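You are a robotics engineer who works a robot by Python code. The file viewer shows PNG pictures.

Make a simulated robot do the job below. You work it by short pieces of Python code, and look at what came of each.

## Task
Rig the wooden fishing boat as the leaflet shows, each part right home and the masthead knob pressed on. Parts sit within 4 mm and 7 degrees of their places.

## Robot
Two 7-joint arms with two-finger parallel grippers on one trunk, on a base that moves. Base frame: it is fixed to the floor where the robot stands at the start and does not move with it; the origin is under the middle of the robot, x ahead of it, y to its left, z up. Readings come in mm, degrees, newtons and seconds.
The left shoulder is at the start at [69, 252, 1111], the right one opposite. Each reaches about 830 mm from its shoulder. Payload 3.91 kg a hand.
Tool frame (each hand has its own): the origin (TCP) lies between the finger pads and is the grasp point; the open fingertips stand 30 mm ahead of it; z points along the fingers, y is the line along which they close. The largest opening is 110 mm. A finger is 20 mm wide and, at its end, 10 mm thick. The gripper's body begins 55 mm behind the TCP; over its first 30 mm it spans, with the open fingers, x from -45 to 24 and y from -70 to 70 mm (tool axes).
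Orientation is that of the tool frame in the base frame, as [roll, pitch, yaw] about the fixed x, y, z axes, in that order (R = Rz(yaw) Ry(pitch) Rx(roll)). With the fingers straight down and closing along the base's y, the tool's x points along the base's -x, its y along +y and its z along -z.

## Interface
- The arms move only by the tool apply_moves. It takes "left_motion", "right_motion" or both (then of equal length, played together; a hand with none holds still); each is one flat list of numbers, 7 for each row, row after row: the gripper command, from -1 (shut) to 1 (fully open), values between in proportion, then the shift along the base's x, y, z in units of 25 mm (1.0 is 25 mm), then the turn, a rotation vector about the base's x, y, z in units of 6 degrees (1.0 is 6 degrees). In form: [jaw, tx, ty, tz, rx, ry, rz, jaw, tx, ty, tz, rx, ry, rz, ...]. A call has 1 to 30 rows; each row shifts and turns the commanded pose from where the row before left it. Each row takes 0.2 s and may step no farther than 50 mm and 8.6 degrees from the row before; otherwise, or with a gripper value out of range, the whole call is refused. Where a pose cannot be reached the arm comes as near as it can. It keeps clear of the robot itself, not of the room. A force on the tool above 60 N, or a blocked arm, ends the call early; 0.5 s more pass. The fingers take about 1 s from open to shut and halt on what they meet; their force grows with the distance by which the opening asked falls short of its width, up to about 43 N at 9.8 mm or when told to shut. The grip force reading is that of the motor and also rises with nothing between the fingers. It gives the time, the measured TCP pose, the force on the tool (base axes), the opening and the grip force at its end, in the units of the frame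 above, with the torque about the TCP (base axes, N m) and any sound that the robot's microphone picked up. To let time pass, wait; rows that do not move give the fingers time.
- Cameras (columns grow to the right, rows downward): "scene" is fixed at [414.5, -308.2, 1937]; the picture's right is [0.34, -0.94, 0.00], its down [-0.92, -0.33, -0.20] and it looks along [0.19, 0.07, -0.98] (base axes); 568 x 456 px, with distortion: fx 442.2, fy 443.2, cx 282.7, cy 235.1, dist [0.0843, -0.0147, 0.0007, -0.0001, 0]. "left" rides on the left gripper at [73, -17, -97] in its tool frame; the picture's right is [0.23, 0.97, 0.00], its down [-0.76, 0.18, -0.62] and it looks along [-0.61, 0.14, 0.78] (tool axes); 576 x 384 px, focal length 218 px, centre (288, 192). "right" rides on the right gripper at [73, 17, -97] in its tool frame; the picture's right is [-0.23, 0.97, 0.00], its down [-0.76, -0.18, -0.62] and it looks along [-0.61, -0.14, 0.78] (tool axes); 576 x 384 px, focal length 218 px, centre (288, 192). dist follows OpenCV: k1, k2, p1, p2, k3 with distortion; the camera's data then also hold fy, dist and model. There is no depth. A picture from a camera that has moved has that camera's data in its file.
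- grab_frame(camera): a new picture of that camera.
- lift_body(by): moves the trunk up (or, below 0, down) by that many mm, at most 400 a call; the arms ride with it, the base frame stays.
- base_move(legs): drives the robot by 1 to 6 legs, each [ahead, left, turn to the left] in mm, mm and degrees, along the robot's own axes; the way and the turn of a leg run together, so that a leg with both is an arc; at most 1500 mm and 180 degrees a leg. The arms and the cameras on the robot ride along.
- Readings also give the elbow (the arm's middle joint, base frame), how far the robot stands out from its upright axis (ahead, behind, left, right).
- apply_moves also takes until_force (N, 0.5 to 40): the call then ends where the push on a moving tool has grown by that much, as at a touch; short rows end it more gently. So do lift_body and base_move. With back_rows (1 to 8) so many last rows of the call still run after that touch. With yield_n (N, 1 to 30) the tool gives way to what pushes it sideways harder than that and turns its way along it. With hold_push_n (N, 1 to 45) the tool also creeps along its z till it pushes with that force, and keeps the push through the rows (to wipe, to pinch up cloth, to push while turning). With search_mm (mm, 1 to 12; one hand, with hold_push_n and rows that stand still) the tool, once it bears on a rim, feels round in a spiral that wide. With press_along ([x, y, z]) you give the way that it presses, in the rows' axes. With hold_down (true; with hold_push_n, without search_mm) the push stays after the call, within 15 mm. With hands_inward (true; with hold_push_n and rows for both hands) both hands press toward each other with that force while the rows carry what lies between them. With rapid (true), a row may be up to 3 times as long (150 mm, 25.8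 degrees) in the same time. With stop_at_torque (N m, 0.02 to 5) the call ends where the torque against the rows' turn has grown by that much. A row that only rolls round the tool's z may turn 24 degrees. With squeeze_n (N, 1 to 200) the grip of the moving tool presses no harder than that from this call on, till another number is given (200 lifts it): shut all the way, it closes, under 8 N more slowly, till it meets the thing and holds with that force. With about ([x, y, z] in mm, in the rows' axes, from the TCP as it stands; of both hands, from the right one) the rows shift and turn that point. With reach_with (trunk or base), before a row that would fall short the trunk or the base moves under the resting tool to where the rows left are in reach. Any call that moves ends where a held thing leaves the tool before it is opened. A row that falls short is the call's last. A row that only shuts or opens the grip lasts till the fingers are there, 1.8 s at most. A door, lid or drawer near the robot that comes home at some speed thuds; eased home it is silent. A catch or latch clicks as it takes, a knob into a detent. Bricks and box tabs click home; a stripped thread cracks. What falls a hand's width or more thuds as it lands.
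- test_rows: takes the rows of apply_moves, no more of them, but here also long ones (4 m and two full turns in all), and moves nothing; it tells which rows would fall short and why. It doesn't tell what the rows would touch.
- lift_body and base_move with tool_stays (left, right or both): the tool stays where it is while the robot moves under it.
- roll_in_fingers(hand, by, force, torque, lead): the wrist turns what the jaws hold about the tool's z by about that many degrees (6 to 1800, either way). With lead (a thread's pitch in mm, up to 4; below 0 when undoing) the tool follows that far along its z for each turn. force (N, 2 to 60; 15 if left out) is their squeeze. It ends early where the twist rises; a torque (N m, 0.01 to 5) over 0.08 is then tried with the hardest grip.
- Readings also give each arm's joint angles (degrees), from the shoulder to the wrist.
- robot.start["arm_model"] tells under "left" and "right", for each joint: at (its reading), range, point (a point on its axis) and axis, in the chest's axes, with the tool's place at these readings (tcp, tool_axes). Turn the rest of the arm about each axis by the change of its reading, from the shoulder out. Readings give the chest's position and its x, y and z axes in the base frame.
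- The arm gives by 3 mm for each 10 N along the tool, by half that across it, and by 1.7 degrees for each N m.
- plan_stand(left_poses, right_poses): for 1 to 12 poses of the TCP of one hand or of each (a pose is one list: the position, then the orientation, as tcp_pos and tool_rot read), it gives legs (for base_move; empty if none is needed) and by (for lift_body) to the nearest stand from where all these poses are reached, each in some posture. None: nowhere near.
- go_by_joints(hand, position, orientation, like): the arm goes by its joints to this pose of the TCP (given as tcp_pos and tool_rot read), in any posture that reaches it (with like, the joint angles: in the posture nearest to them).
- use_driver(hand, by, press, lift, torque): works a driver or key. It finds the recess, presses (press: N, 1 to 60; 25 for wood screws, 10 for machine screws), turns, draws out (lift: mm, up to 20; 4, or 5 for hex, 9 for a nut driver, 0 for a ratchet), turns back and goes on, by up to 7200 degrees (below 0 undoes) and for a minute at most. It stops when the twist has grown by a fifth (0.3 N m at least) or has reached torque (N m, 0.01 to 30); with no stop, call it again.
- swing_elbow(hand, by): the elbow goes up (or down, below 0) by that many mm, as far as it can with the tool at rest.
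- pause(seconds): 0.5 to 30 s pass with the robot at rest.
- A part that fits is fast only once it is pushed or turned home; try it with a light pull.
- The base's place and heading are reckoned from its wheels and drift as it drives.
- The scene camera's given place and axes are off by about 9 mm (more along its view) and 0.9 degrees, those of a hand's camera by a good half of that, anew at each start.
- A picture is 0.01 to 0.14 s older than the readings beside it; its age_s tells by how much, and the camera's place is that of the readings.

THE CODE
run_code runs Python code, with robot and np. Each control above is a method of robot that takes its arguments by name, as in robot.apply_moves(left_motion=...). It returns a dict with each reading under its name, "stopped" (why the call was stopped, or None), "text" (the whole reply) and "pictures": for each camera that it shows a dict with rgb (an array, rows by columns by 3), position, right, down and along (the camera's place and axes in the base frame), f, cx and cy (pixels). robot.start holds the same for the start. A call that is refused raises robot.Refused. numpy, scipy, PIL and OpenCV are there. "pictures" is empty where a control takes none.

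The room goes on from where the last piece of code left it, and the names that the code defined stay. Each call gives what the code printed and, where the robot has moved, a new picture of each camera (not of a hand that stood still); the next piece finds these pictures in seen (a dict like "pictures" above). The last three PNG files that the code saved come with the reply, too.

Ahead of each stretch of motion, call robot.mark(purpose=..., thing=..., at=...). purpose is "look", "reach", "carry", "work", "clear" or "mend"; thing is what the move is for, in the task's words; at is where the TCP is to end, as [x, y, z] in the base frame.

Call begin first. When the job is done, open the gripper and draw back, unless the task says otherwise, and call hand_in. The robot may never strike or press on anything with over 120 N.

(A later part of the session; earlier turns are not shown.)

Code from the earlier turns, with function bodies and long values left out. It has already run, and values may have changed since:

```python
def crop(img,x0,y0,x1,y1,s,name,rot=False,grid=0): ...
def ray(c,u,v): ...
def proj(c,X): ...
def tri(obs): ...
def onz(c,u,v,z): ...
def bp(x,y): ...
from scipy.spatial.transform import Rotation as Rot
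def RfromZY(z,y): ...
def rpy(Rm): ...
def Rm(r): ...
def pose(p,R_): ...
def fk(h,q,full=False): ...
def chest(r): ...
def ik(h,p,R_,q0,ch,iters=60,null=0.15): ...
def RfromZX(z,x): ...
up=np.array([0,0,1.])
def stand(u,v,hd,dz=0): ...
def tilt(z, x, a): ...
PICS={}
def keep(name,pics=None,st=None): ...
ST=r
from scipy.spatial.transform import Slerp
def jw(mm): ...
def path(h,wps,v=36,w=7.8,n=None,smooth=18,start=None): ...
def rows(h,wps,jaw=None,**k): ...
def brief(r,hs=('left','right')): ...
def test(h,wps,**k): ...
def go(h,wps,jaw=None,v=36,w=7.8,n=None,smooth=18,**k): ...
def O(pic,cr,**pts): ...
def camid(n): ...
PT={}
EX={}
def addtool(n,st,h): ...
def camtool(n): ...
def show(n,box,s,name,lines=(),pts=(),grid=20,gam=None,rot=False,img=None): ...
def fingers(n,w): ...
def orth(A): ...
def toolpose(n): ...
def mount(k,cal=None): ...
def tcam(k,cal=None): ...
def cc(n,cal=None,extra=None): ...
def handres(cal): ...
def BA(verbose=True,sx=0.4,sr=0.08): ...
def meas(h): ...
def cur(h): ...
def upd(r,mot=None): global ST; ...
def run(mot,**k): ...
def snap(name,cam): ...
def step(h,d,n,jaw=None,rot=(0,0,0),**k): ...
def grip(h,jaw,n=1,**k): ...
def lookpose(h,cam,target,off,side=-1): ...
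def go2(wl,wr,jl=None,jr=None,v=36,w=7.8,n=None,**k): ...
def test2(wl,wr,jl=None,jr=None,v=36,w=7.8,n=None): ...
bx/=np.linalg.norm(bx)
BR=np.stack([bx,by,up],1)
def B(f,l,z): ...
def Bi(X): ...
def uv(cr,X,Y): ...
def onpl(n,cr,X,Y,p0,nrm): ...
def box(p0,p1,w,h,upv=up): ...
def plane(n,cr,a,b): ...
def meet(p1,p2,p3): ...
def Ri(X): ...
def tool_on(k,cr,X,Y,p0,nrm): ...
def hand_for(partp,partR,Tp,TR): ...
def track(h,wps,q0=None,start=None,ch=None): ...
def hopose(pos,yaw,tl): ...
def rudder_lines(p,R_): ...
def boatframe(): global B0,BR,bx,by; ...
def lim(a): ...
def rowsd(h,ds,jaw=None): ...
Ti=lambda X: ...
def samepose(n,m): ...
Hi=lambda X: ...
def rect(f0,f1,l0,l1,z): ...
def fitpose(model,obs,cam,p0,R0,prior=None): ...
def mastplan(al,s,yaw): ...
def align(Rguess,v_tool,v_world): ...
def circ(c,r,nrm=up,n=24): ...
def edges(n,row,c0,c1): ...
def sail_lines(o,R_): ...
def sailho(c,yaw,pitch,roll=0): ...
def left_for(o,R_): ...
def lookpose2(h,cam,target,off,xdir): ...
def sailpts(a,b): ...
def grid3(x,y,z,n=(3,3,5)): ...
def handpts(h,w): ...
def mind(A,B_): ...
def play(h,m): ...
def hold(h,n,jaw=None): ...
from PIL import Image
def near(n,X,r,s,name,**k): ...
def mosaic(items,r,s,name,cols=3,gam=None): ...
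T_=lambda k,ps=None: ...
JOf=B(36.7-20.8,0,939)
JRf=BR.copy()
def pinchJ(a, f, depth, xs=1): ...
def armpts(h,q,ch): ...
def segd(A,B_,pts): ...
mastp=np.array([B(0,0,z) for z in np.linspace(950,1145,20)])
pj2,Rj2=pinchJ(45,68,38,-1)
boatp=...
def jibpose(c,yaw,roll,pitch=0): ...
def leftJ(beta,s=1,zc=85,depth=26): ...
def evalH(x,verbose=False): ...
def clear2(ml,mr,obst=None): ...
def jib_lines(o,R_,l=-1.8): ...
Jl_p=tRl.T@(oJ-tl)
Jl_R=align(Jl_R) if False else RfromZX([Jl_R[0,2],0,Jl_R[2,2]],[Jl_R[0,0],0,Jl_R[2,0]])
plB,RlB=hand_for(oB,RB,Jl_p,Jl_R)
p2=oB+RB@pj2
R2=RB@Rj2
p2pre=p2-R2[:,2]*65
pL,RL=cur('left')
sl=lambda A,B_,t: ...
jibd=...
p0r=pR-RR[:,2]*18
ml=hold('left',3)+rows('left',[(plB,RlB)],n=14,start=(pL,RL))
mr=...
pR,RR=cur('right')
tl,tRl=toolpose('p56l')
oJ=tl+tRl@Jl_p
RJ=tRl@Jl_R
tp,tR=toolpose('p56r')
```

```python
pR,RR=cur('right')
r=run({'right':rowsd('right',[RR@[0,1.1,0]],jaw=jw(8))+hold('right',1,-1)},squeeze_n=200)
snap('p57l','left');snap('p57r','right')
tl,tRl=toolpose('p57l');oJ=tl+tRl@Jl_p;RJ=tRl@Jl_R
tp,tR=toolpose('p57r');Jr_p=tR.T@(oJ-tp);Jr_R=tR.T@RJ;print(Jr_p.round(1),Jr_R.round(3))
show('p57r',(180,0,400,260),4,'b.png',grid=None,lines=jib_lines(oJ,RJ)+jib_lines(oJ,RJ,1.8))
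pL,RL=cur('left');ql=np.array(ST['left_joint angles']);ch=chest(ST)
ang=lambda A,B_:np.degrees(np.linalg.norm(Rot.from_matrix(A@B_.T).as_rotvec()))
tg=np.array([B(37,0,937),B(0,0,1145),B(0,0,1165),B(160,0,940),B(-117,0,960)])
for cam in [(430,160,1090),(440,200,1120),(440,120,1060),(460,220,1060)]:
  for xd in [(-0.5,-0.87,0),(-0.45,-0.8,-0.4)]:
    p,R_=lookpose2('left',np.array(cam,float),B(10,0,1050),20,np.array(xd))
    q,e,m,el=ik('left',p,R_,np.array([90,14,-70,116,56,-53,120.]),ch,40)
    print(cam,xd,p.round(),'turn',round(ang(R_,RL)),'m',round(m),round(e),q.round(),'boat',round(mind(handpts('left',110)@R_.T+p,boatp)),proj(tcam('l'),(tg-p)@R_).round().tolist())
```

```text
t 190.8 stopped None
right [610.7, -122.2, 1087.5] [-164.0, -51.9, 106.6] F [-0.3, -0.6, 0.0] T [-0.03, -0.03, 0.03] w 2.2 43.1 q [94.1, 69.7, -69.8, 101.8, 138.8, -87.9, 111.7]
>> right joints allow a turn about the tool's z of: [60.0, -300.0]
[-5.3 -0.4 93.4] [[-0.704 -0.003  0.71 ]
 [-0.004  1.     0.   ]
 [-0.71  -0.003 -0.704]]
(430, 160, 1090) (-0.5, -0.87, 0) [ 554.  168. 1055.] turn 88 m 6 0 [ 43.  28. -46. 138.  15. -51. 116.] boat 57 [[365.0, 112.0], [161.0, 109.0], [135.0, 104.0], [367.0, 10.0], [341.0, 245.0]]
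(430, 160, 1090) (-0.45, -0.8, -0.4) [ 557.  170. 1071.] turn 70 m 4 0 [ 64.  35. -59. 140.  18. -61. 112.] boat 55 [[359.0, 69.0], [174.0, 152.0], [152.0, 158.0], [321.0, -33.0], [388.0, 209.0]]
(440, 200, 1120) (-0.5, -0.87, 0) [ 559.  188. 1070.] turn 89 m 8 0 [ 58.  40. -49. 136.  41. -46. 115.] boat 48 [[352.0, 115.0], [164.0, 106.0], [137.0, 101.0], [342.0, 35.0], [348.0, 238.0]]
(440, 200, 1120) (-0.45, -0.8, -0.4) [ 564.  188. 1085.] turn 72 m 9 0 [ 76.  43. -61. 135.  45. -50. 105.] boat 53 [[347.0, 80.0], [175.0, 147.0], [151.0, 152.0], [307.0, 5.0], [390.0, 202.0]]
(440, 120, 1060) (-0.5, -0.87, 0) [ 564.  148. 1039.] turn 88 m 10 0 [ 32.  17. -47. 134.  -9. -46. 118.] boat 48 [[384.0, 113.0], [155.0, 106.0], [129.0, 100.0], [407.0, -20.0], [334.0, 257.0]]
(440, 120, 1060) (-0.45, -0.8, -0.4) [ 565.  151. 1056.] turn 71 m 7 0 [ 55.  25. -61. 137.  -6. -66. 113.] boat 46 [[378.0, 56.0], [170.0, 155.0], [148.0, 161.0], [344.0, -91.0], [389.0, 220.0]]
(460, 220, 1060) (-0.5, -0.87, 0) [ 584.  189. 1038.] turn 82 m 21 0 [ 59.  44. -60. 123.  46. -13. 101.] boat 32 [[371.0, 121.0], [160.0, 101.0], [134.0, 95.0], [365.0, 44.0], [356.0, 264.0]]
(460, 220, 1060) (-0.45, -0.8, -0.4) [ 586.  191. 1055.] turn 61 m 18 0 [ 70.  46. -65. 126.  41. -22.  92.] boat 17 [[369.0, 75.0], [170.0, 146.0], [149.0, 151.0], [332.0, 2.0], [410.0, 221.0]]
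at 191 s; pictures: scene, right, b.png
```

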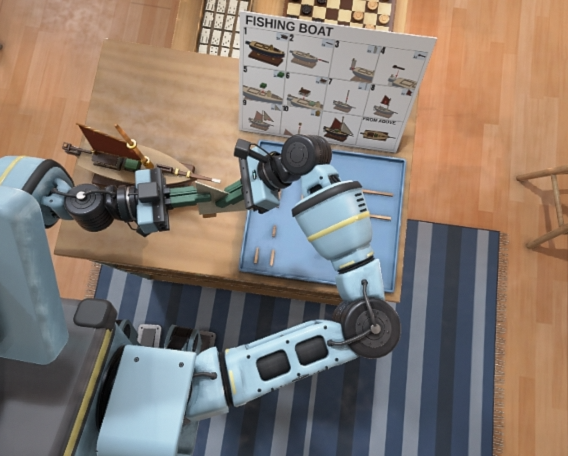

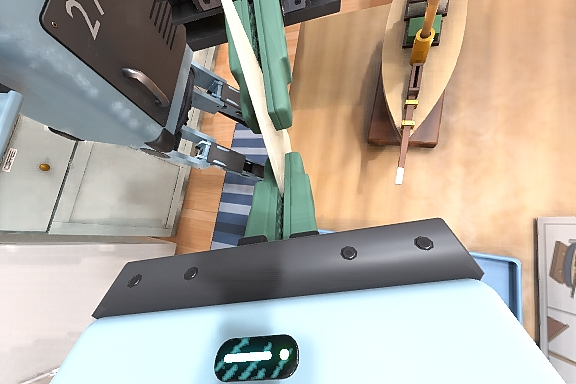

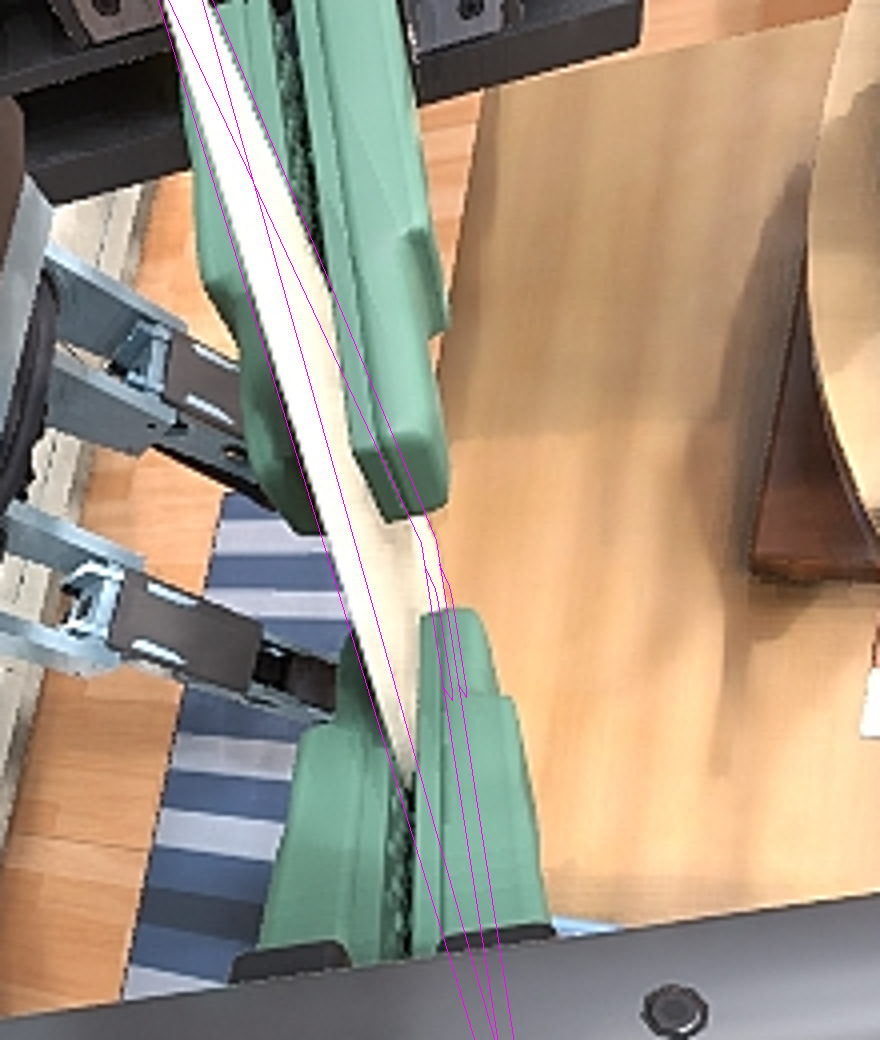

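```python
Jr_p[1]=0;Jr_R=RfromZX([Jr_R[0,2],0,Jr_R[2,2]],[Jr_R[0,0],0,Jr_R[2,0]])
pk,Rk=lookpose2('left',np.array([445,190,1100.]),B(10,0,1050),24,np.array([-0.45,-0.8,-0.35]))
print(pk.round(),proj(tcam('l'),(tg-pk)@Rk).round().tolist())
pL,RL=cur('left');pR,RR=cur('right')
pf,Rf=hand_for(JOf+[0,0,27],JRf,Jr_p,Jr_R)
p0l=pL-RL[:,2]*45
N=14
ml=hold('left',1,jw(26))+rowsd('left',[-RL[:,2]*w for w in(8,17,20)],jaw=jw(26))+rows('left',[(np.array([535,70,1100.]),sl(RL,Rk,0.45)),(pk,Rk)],jaw=jw(26),n=N,start=(p0l,RL))
mr=hold('right',6)+rows('right',[(pf+bx*50+[0,0,22],Rf),(pf+bx*14+[0,0,4],None),(pf,None)],n=N-2,start=(pR,RR),smooth=8)
ql=np.array(ST['left_joint angles'])
for (p,R_,w),(pr,Rr,wr_) in zip(play('left',ml),play('right',mr)):
    jp=(jibd@Jr_R.T+Jr_p)@Rr.T+pr;hl=handpts('left',w)@R_.T+p;hr=handpts('right',2)@Rr.T+pr
    ql,e,m,_=ik('left',p,R_,ql,ch,14,null=0.1)
    print(p.round(),round(m),pr.round(),'L-jib',round(mind(hl,jp)),'R-L',round(mind(hr,hl)),'L-boat',round(mind(hl,boatp)),'jib-mast',round(mind(jp,mastp)),'zmin',round(jp[:,2].min()),'R-boat',round(mind(hr,boatp)))
print(robot.test_rows(left_motion=ml,right_motion=mr)['text'])
```

```text
[ 569.  174. 1069.] [[352.0, 97.0], [166.0, 161.0], [141.0, 166.0], [315.0, 20.0], [390.0, 229.0]]
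[ 584.  -65. 1112.] 31 [ 610. -122. 1088.] L-jib 12 R-L 20 L-boat 68 jib-mast 192 zmin 1005 R-boat 148
[ 580.  -58. 1112.] 32 [ 610. -122. 1088.] L-jib 12 R-L 26 L-boat 69 jib-mast 192 zmin 1005 R-boat 148
[ 572.  -43. 1113.] 30 [ 610. -122. 1088.] L-jib 12 R-L 37 L-boat 69 jib-mast 192 zmin 1005 R-boat 148
[ 562.  -25. 1114.] 26 [ 610. -122. 1088.] L-jib 21 R-L 54 L-boat 69 jib-mast 192 zmin 1005 R-boat 148
[ 561.  -19. 1113.] 25 [ 610. -122. 1088.] L-jib 25 R-L 60 L-boat 66 jib-mast 192 zmin 1005 R-boat 148
[ 556.   -5. 1111.] 22 [ 610. -122. 1088.] L-jib 37 R-L 73 L-boat 62 jib-mast 192 zmin 1005 R-boat 148
[ 552.   12. 1109.] 19 [ 613. -117. 1087.] L-jib 51 R-L 85 L-boat 61 jib-mast 185 zmin 1003 R-boat 145
[ 547.   29. 1106.] 16 [ 620. -104. 1083.] L-jib 62 R-L 94 L-boat 67 jib-mast 170 zmin 999 R-boat 137
[ 542.   46. 1104.] 13 [ 628.  -89. 1079.] L-jib 71 R-L 103 L-boat 77 jib-mast 152 zmin 994 R-boat 128
[ 538.   63. 1101.] 11 [ 636.  -74. 1075.] L-jib 81 R-L 112 L-boat 76 jib-mast 134 zmin 989 R-boat 120
[ 539.   79. 1097.] 10 [ 644.  -59. 1070.] L-jib 88 R-L 117 L-boat 74 jib-mast 115 zmin 984 R-boat 113
[ 543.   95. 1093.] 9 [ 652.  -44. 1066.] L-jib 92 R-L 120 L-boat 75 jib-mast 98 zmin 979 R-boat 107
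[ 548.  110. 1088.] 9 [ 660.  -29. 1062.] L-jib 96 R-L 124 L-boat 69 jib-mast 81 zmin 974 R-boat 102
[ 553.  125. 1083.] 9 [ 667.  -14. 1057.] L-jib 97 R-L 126 L-boat 66 jib-mast 66 zmin 969 R-boat 97
[ 558.  140. 1079.] 10 [6.67e+02 1.00e+00 1.05e+03] L-jib 91 R-L 123 L-boat 60 jib-mast 51 zmin 962 R-boat 86
[ 563.  155. 1074.] 10 [ 665.   17. 1043.] L-jib 84 R-L 119 L-boat 56 jib-mast 36 zmin 954 R-boat 70
[ 568.  168. 1070.] 11 [ 663.   30. 1037.] L-jib 78 R-L 114 L-boat 49 jib-mast 22 zmin 949 R-boat 56
[ 569.  174. 1069.] 11 [ 662.   36. 1036.] L-jib 76 R-L 113 L-boat 47 jib-mast 16 zmin 947 R-boat 50
every row is in reach
at 191 s; pictures: scene
```

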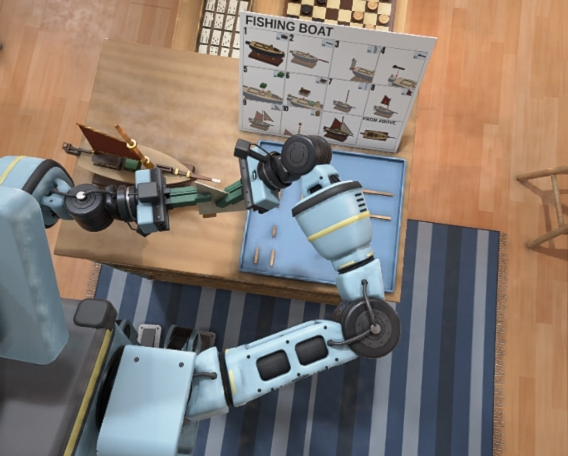

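```python
robot.mark(purpose='carry',thing='jib',at=(pf-[0,0,27]).tolist())
r=run({'left':ml,'right':mr})
snap('p58l','left');snap('p58r','right');snap('p58s','scene')
tp,tR=toolpose('p58r');oJ=tp+tR@Jr_p;RJ=tR@Jr_R;print(Bi(oJ).round(1),(BR.T@RJ).round(3))
slot=[np.array([B(f,l,937.4) for f,l in [(19,-5.5),(55.5,-5.5),(55.5,5.5),(19,5.5),(19,-5.5)]])]
c1=near('p58l',B(37,0,942),30,14,'a.png',gam=0.7)
near('p58l',B(37,0,942),30,14,'b.png',gam=0.7,lines=jib_lines(oJ,RJ)+slot)
c2=near('p58r',B(30,0,942),30,14,'c.png',gam=0.8,lines=jib_lines(oJ,RJ,1.8)+slot)
```

```text
t 195.1 stopped None
left [569.6, 174.0, 1069.0] [-110.9, 14.2, -141.6] F [0.2, 0.2, -0.1] T [-0.01, -0.04, 0.03] w 25.9 0.0 q [83.8, 45.2, -75.4, 132.8, 34.6, -37.9, 116.7]
right [663.5, 36.7, 1036.6] [-179.8, -45.5, 98.1] F [0.2, 0.1, 0.2] T [0.0, -0.01, -0.02] w 2.2 43.0 q [95.6, 52.8, -77.0, 105.9, 110.1, -56.9, 139.5]
>> left joints allow a turn about the tool's z of: [360.0, -120.0]
>> right joints allow a turn about the tool's z of: [30.0, -310.0]
[1.53e+01 8.00e-01 9.67e+02] [[ 1.    -0.003  0.004]
 [ 0.003  1.     0.002]
 [-0.004 -0.002  1.   ]]
p58l (317, 67, 14)
p58l (317, 67, 14)
p58r (262, 126, 14)
at 195 s; pictures: scene, right, left, a.png, b.png, c.png
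```

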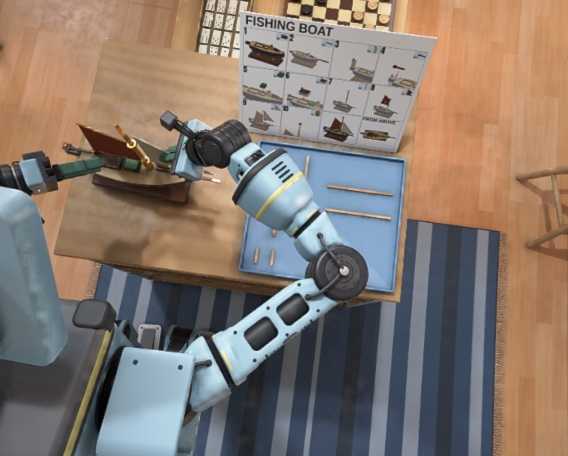

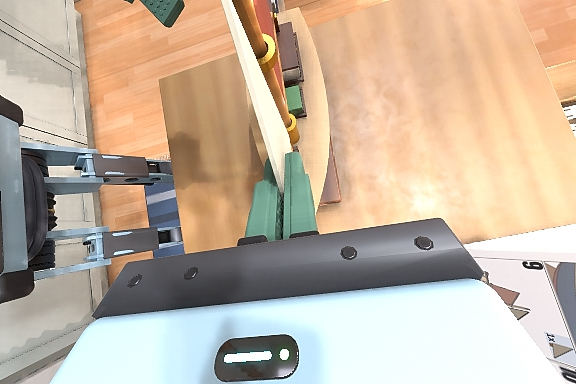

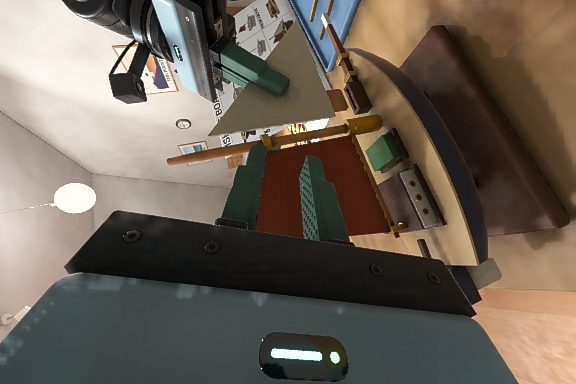

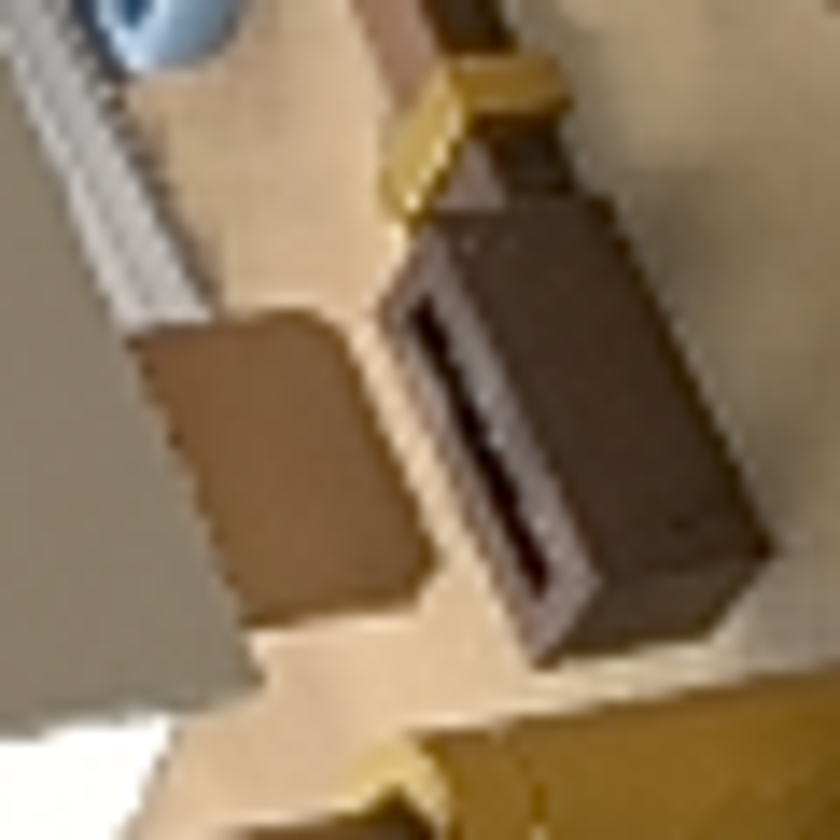

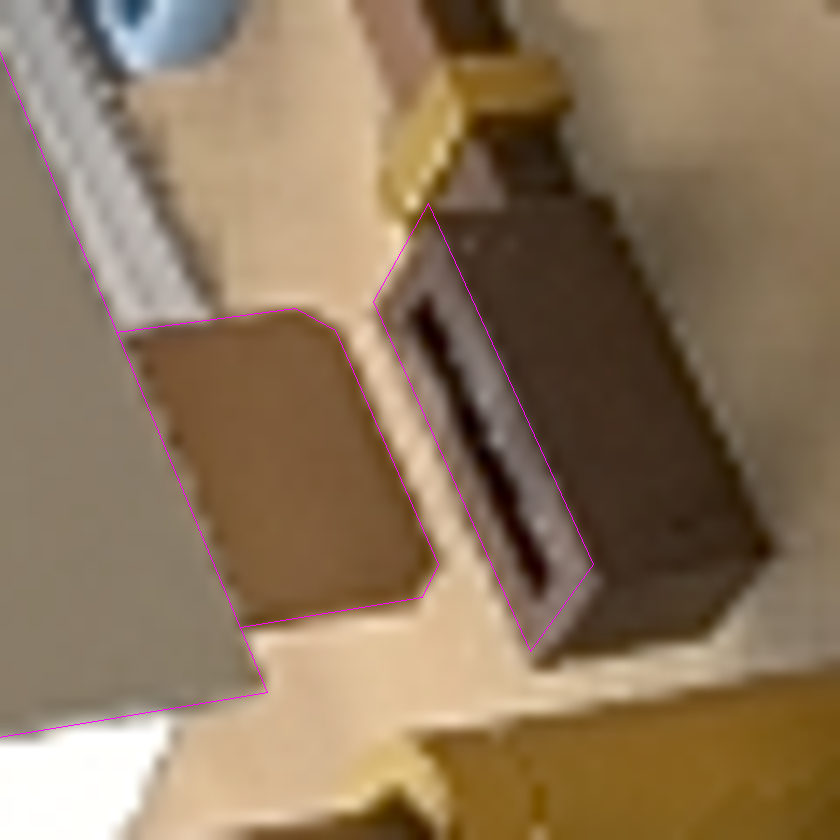

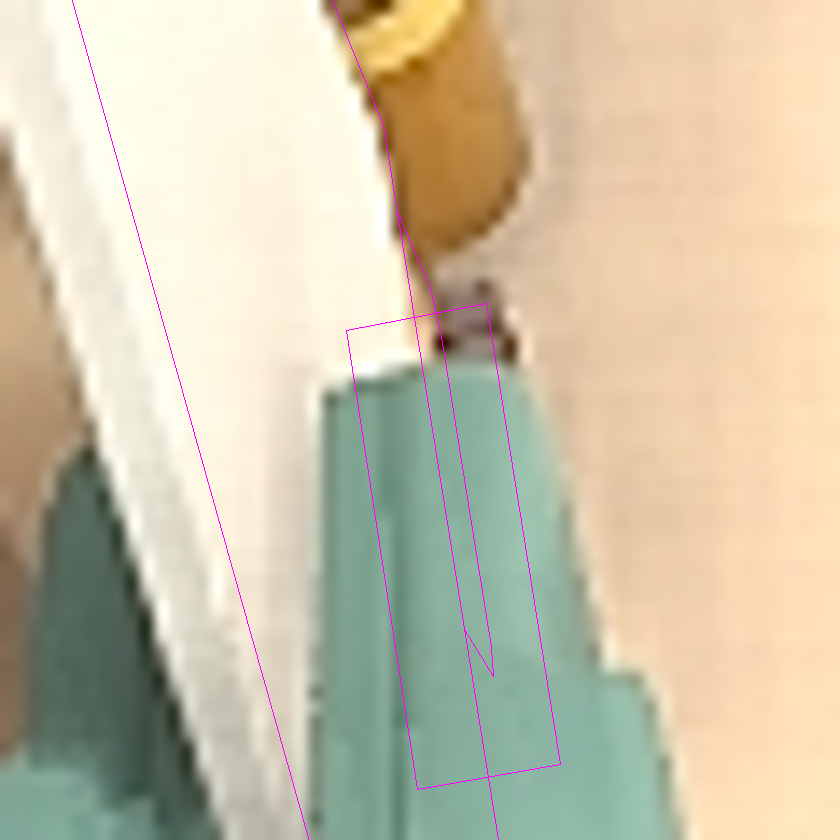

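```python
for X,Y in [(415,298),(548,600),(432,215),(600,578),(533,667),(382,312)]:
    print(Bi(onpl('p58l',c1,X,Y,[0,0,937.4],up)).round(1))
for X,Y in [(125,338),(247,628),(310,310),(345,335),(438,560),(420,600)]:
    print('tab',Bi(onpl('p58l',c1,X,Y,oJ-RJ[:,1]*1.8,RJ[:,1])).round(1))
blk=[np.array([B(f,l,937.4) for f,l in [(18,-5.5),(54.5,-5.5),(54.5,5.5),(18,5.5),(18,-5.5)]])]
c3=near('p57r',B(37,0,937),22,18,'a.png',gam=0.7,lines=blk)
c4=near('p58r',B(18,0,942),12,34,'b.png',gam=1.2)
c5=near('p46r',B(37,0,937),22,18,'c.png',gam=0.7,lines=blk)
```

```text
[5.140e+01 7.000e-01 9.374e+02]
[ 20.6   1.  937.4]
[ 54.5  -5.3 937.4]
[ 17.6  -5.5 937.4]
[ 17.8   6.  937.4]
[ 54.    5.1 937.4]
tab [ 5.000e+01 -9.000e-01  9.663e+02]
tab [ 21.3  -1.  966.4]
tab [ 50.3  -1.  948.8]
tab [ 47.4  -1.  946.7]
tab [ 24.7  -1.1 947.3]
tab [ 21.3  -1.1 950.4]
p57r (393, 55, 18)
p58r (278, 133, 34)
p46r (125, 133, 18)
at 195 s; pictures: a.png, b.png, c.png
```

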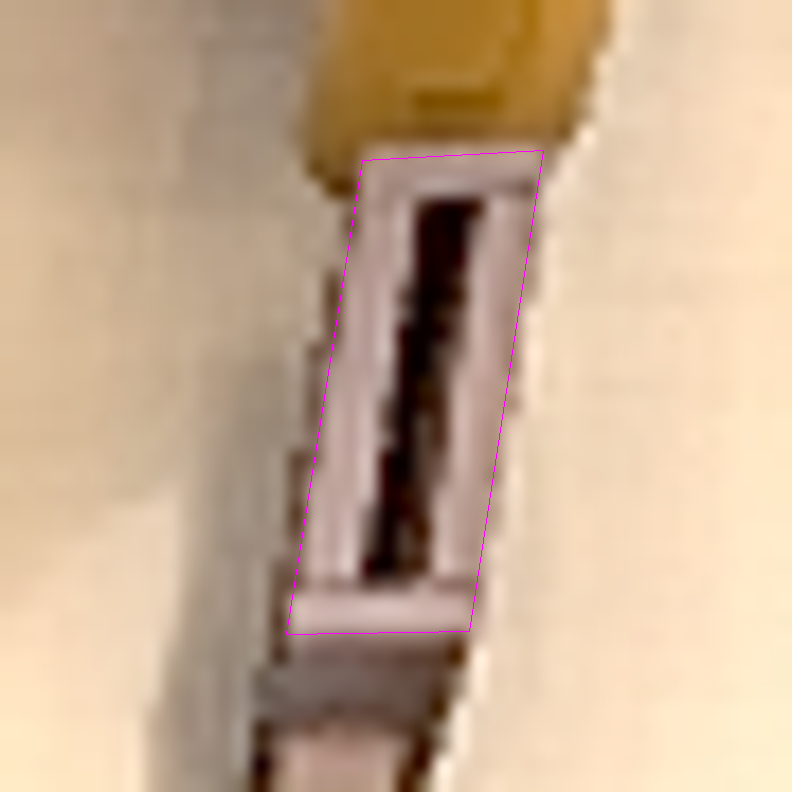

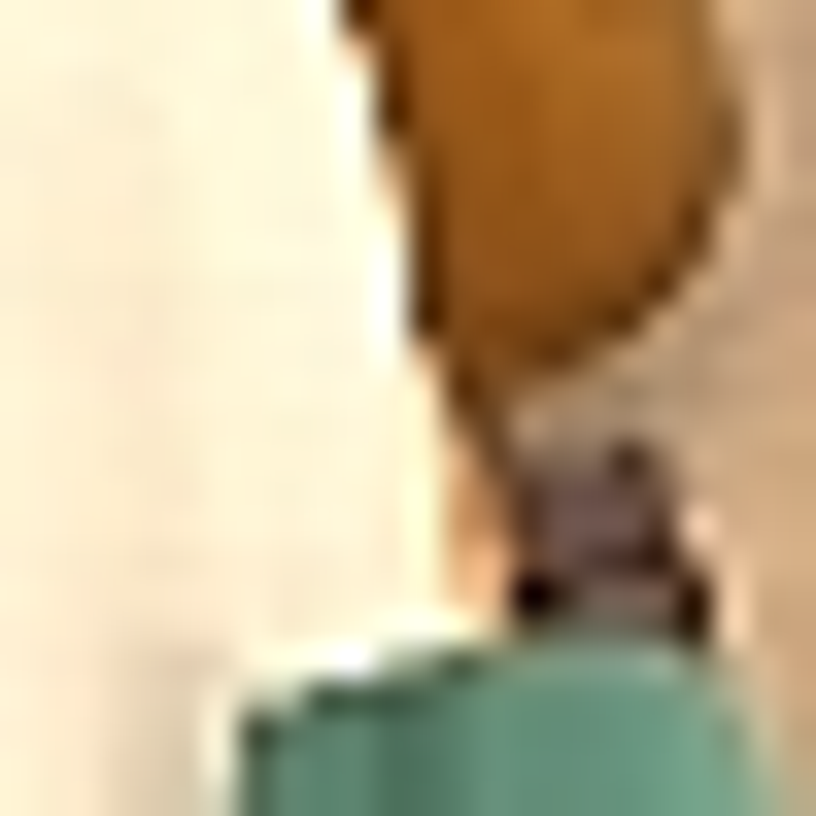

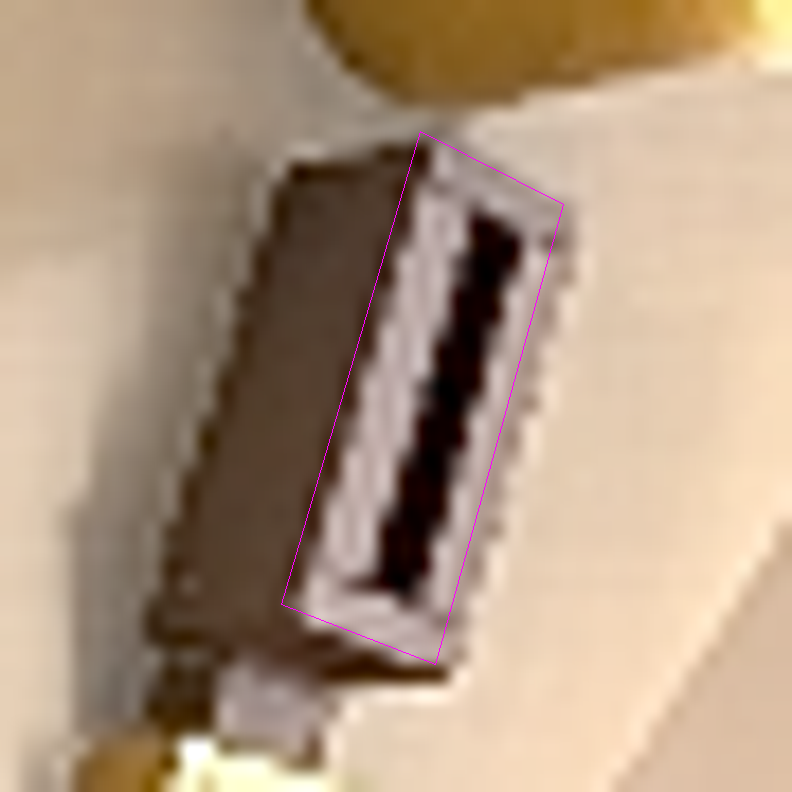

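```python
for X,Y in [(568,595),(700,605),(665,470)]: print('slot/block',Bi(onpl('p58r',c4,X,Y,[0,0,937.4],up)).round(2))
for X,Y in [(513,570),(505,500)]: print('tab',Bi(onpl('p58r',c4,X,Y,[0,0,948],up)).round(2))
for X,Y in [(410,290),(378,130)]: print('foot/luff',Bi(onpl('p58r',c4,X,Y,[0,0,966.6],up)).round(2))
for X,Y in [(415,205),(487,205),(358,575),(432,575),(345,205),(540,205)]: print('p57',Bi(onpl('p57r',c3,X,Y,[0,0,937.4],up)).round(2))
# plate faces in the right tool frame, along the long edge
c6=(180,0,4)
hyp=Jr_p+Jr_R@[0,0,139];hn=Jr_R@np.array([139,0,148.7])/203.5
a=PICS['p58r']['rgb'].astype(float)
show('p58r',(215,0,315,200),5,'a.png',grid=None,gam=1.5,lines=jib_lines(oJ,RJ,1.5)+jib_lines(oJ,RJ,-1.5))
print(cur('right')[0]-tp,meas('right')[0]-tp)
```

```text
slot/block [ 21.7   2.9 937.4]
slot/block [ 22.8   7.  937.4]
slot/block [ 18.3   6.5 937.4]
tab [ 24.    2.2 948. ]
tab [ 21.8   2.3 948. ]
foot/luff [ 21.7   2.2 966.6]
foot/luff [ 16.9   2.  966.6]
p57 [ 21.7  -1.8 937.4]
p57 [ 22.    2.6 937.4]
p57 [ 50.1  -1.7 937.4]
p57 [ 50.2   2.7 937.4]
p57 [ 21.5  -6.2 937.4]
p57 [ 22.2   5.8 937.4]
[-0.59357499 -0.36089844 -0.46682234] [0.60403154 0.17326674 0.32210629]
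at 195 s; pictures: a.png
```

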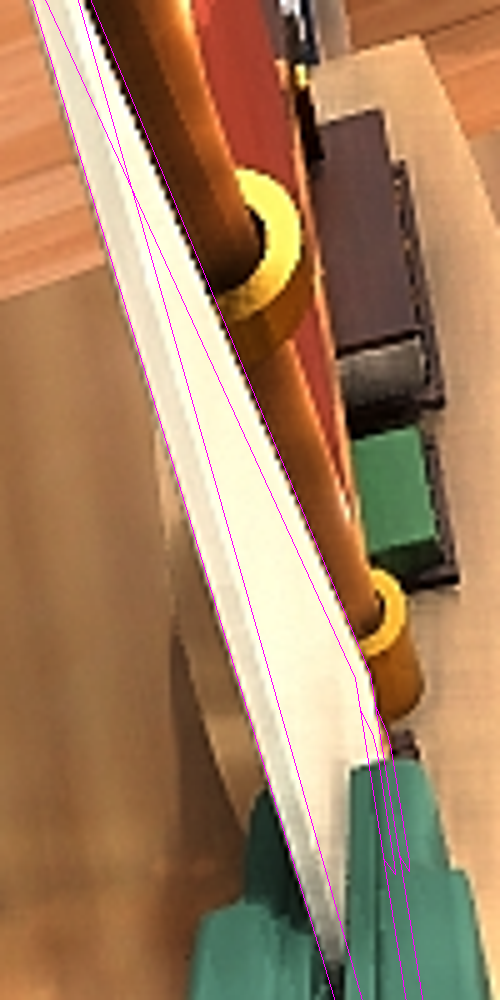

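```python
ds=[np.array([0,0,-3.0])+0.1*bx]*2+[[0,0,-1.5]]*5+[[0,0,-2.6]]*5+[[0,0,-1.4]]*4
r=run({'right':rowsd('right',ds)},until_force=3)
snap('p59l','left');snap('p59r','right')
tp,tR=toolpose('p59r');oJ=tp+tR@Jr_p;RJ=tR@Jr_R;print(Bi(oJ).round(1))
near('p59l',B(37,0,942),30,14,'a.png',gam=0.7)
near('p59r',B(18,0,942),12,34,'b.png',gam=1.2)
```

```text
t 198.5 stopped stopped in row 15 (right hand): the force on the tool changed by as much as was asked; the commanded pose now lies on the row's line, as far along as the tool got
right [661.8, 37.2, 1008.6] [179.9, -45.6, 98.2] F [0.7, 1.0, -0.3] T [0.14, 0.0, -0.04] w 2.2 42.8 q [92.6, 52.6, -77.6, 105.4, 108.7, -54.7, 137.5]
>> right joints allow a turn about the tool's z of: [40.0, -310.0]
>> stopped in row 15 (right hand): the force on the tool changed by as much as was asked; the commanded pose now lies on the row's line, as far along as the tool got
[1.42e+01 4.00e-01 9.40e+02]
p59l (317, 67, 14)
p59r (274, 125, 34)
at 199 s; pictures: scene, right, a.png, b.png
```

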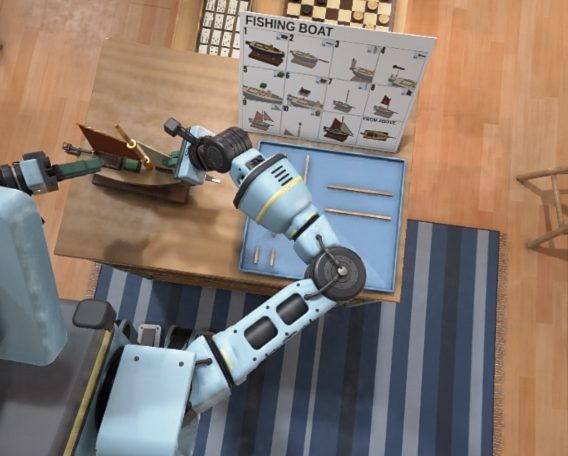

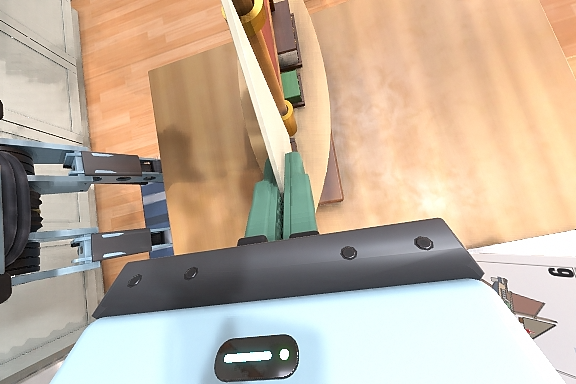

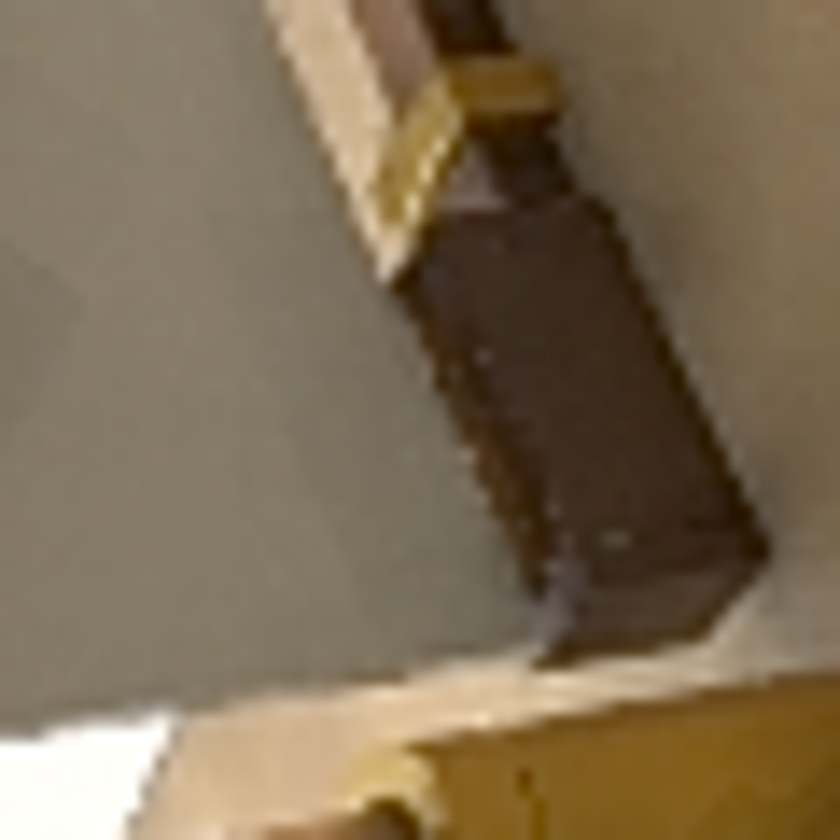

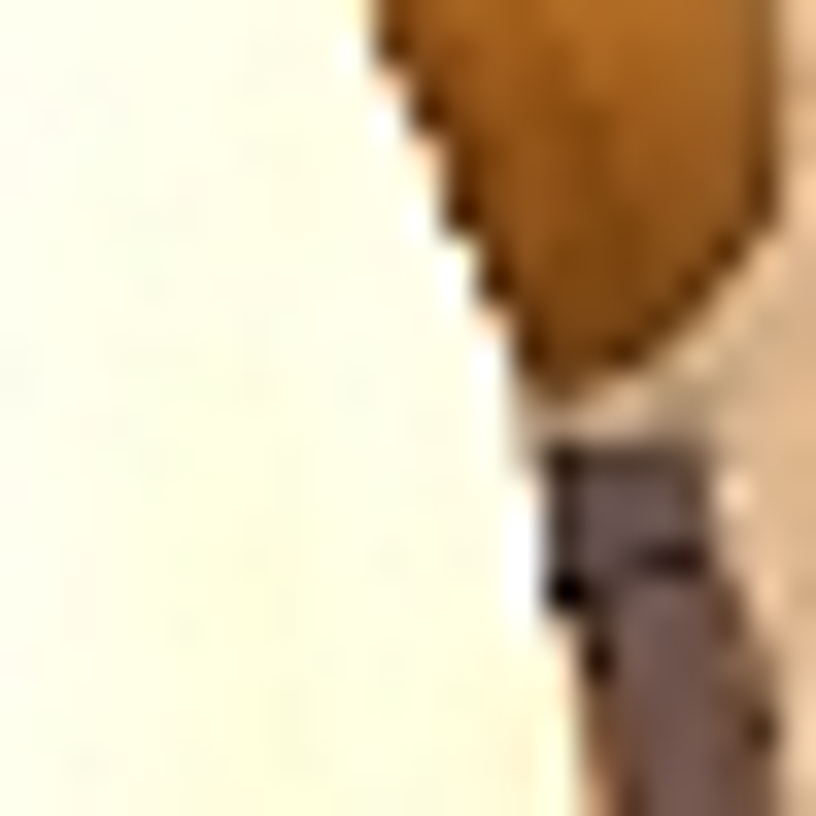

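```python
for n in PICS:
    c=cc(n);d=PT['knob']-c['position']
    if d@c['along']>0 and np.linalg.norm(d)<330:
        q=proj(c,PT['knob'])
        if 0<q[0]<576 and 0<q[1]<384: print(n,np.linalg.norm(d).round(),q.round(),'elev',np.degrees(np.arcsin(-d[2]/np.linalg.norm(d))).round())
```

```text
p4 234.0 [352. 183.] elev 51.0
p5 206.0 [363. 199.] elev 32.0
p6 202.0 [364. 208.] elev 29.0
p15r 246.0 [261. 214.] elev 46.0
p19r 215.0 [257. 246.] elev 42.0
p20r 205.0 [255. 257.] elev 39.0
p24r 276.0 [286. 256.] elev 35.0
p25r 261.0 [287. 275.] elev 31.0
p34r 217.0 [271. 295.] elev 54.0
p35r 204.0 [270. 333.] elev 47.0
p48r 298.0 [ 70. 188.] elev 34.0
p49r 274.0 [ 27. 222.] elev 26.0
p50r 274.0 [ 28. 223.] elev 26.0
p51r 286.0 [ 68. 194.] elev 33.0
at 199 s; pictures: none, as the robot has not moved
```

```python
crs=mosaic([(n,PT['knob']) for n in ['p4','p5','p6','p15r','p19r','p20r']],18,12,'a.png',gam=0.8)
show('p50r',(440,100,576,200),7,'b.png',grid=None)
```

```text
p4 (334, 165, 12)
p5 (344, 181, 12)
p6 (345, 189, 12)
p15r (243, 195, 12)
p19r (239, 228, 12)
p20r (237, 238, 12)
at 199 s; pictures: tmp.png, a.png, b.png
```

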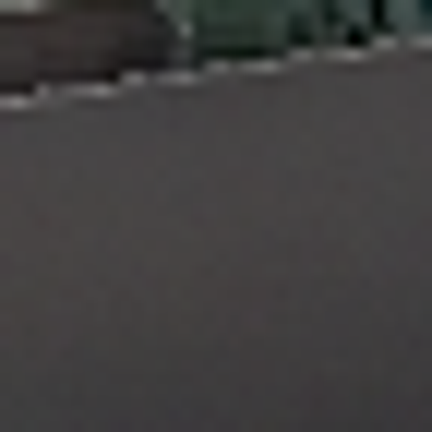

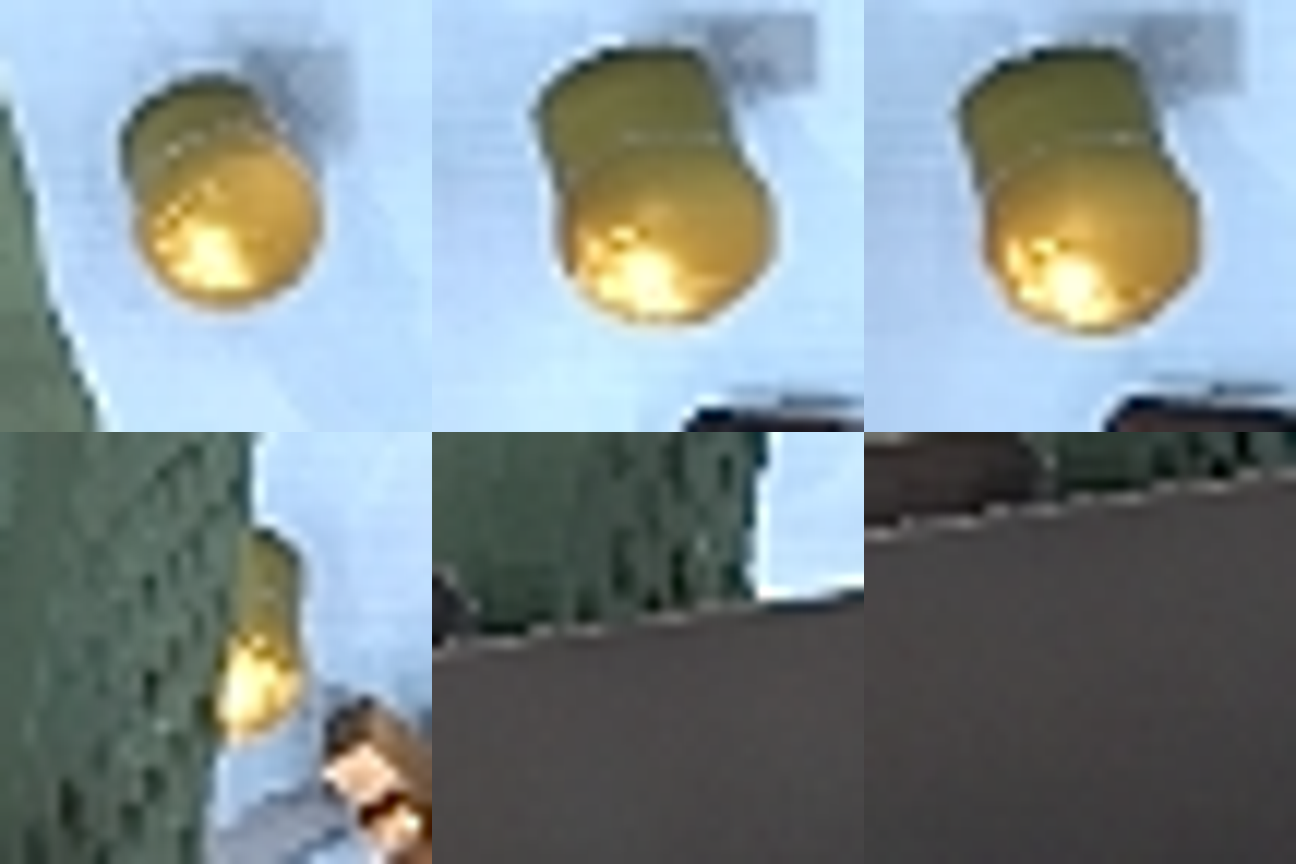

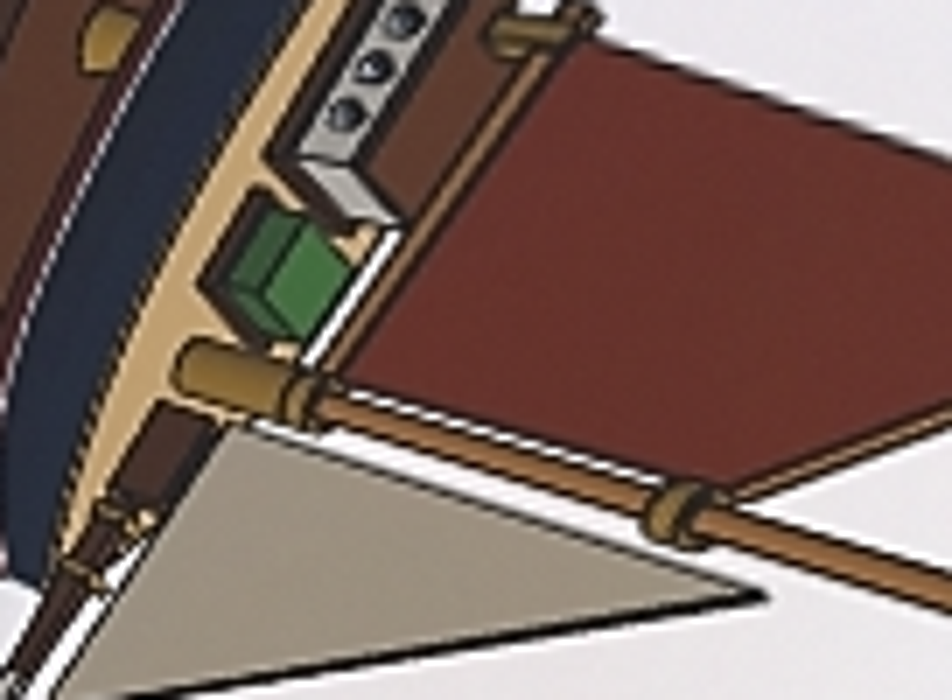

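```python
K=tri([(cc('p4',None,EX.get('p4')),*uv(crs['p4'],228,218)),(cc('p5',None,EX.get('p5')),*uv(crs['p5'],667-432,222)),(cc('p6',None,EX.get('p6')),*uv(crs['p6'],1092-864,232))]);print(K)
def knob_lines(b,n,rb=7.5,rc=6.8,hb=13,R_=np.eye(3)):
    c=b+R_@[0,0,hb];d=c-cc(n)['position'];d/=np.linalg.norm(d);e1=np.cross(d,up);e1/=np.linalg.norm(e1);e2=np.cross(d,e1);t=np.linspace(0,2*np.pi,40)[:,None]
    return [c+rb*(np.cos(t)*e1+np.sin(t)*e2),circ([0,0,0],rc)@R_.T+b,circ([0,0,9],rc)@R_.T+b]
kb=np.array([622.9,-360.2,824.5])
ims=[]
for n in ['p4','p5','p6','p48r','p49r','p51r']:
    near(n,PT['knob'],24,9,'tmp.png',gam=0.8,lines=knob_lines(kb,n,hb=12));ims.append(Image.open('tmp.png').copy())
M=Image.new('RGB',(432*3,864))
for i,im in enumerate(ims):M.paste(im,(432*(i%3),432*(i//3)))
M.save('a.png')
show('p50r',(520,140,576,200),12,'b.png',grid=None)
show('p51r',(500,120,570,175),12,'c.png',grid=None)
```

```text
(array([ 622.7, -360. ,  836.2]), [[-0.1, 0.0], [-0.0, 0.3], [0.2, -0.3]])
p4 (328, 159, 9)
p5 (338, 175, 9)
p6 (339, 183, 9)
p48r (46, 163, 9)
p49r (2, 197, 9)
p51r (44, 170, 9)
at 199 s; pictures: a.png, b.png, c.png
```

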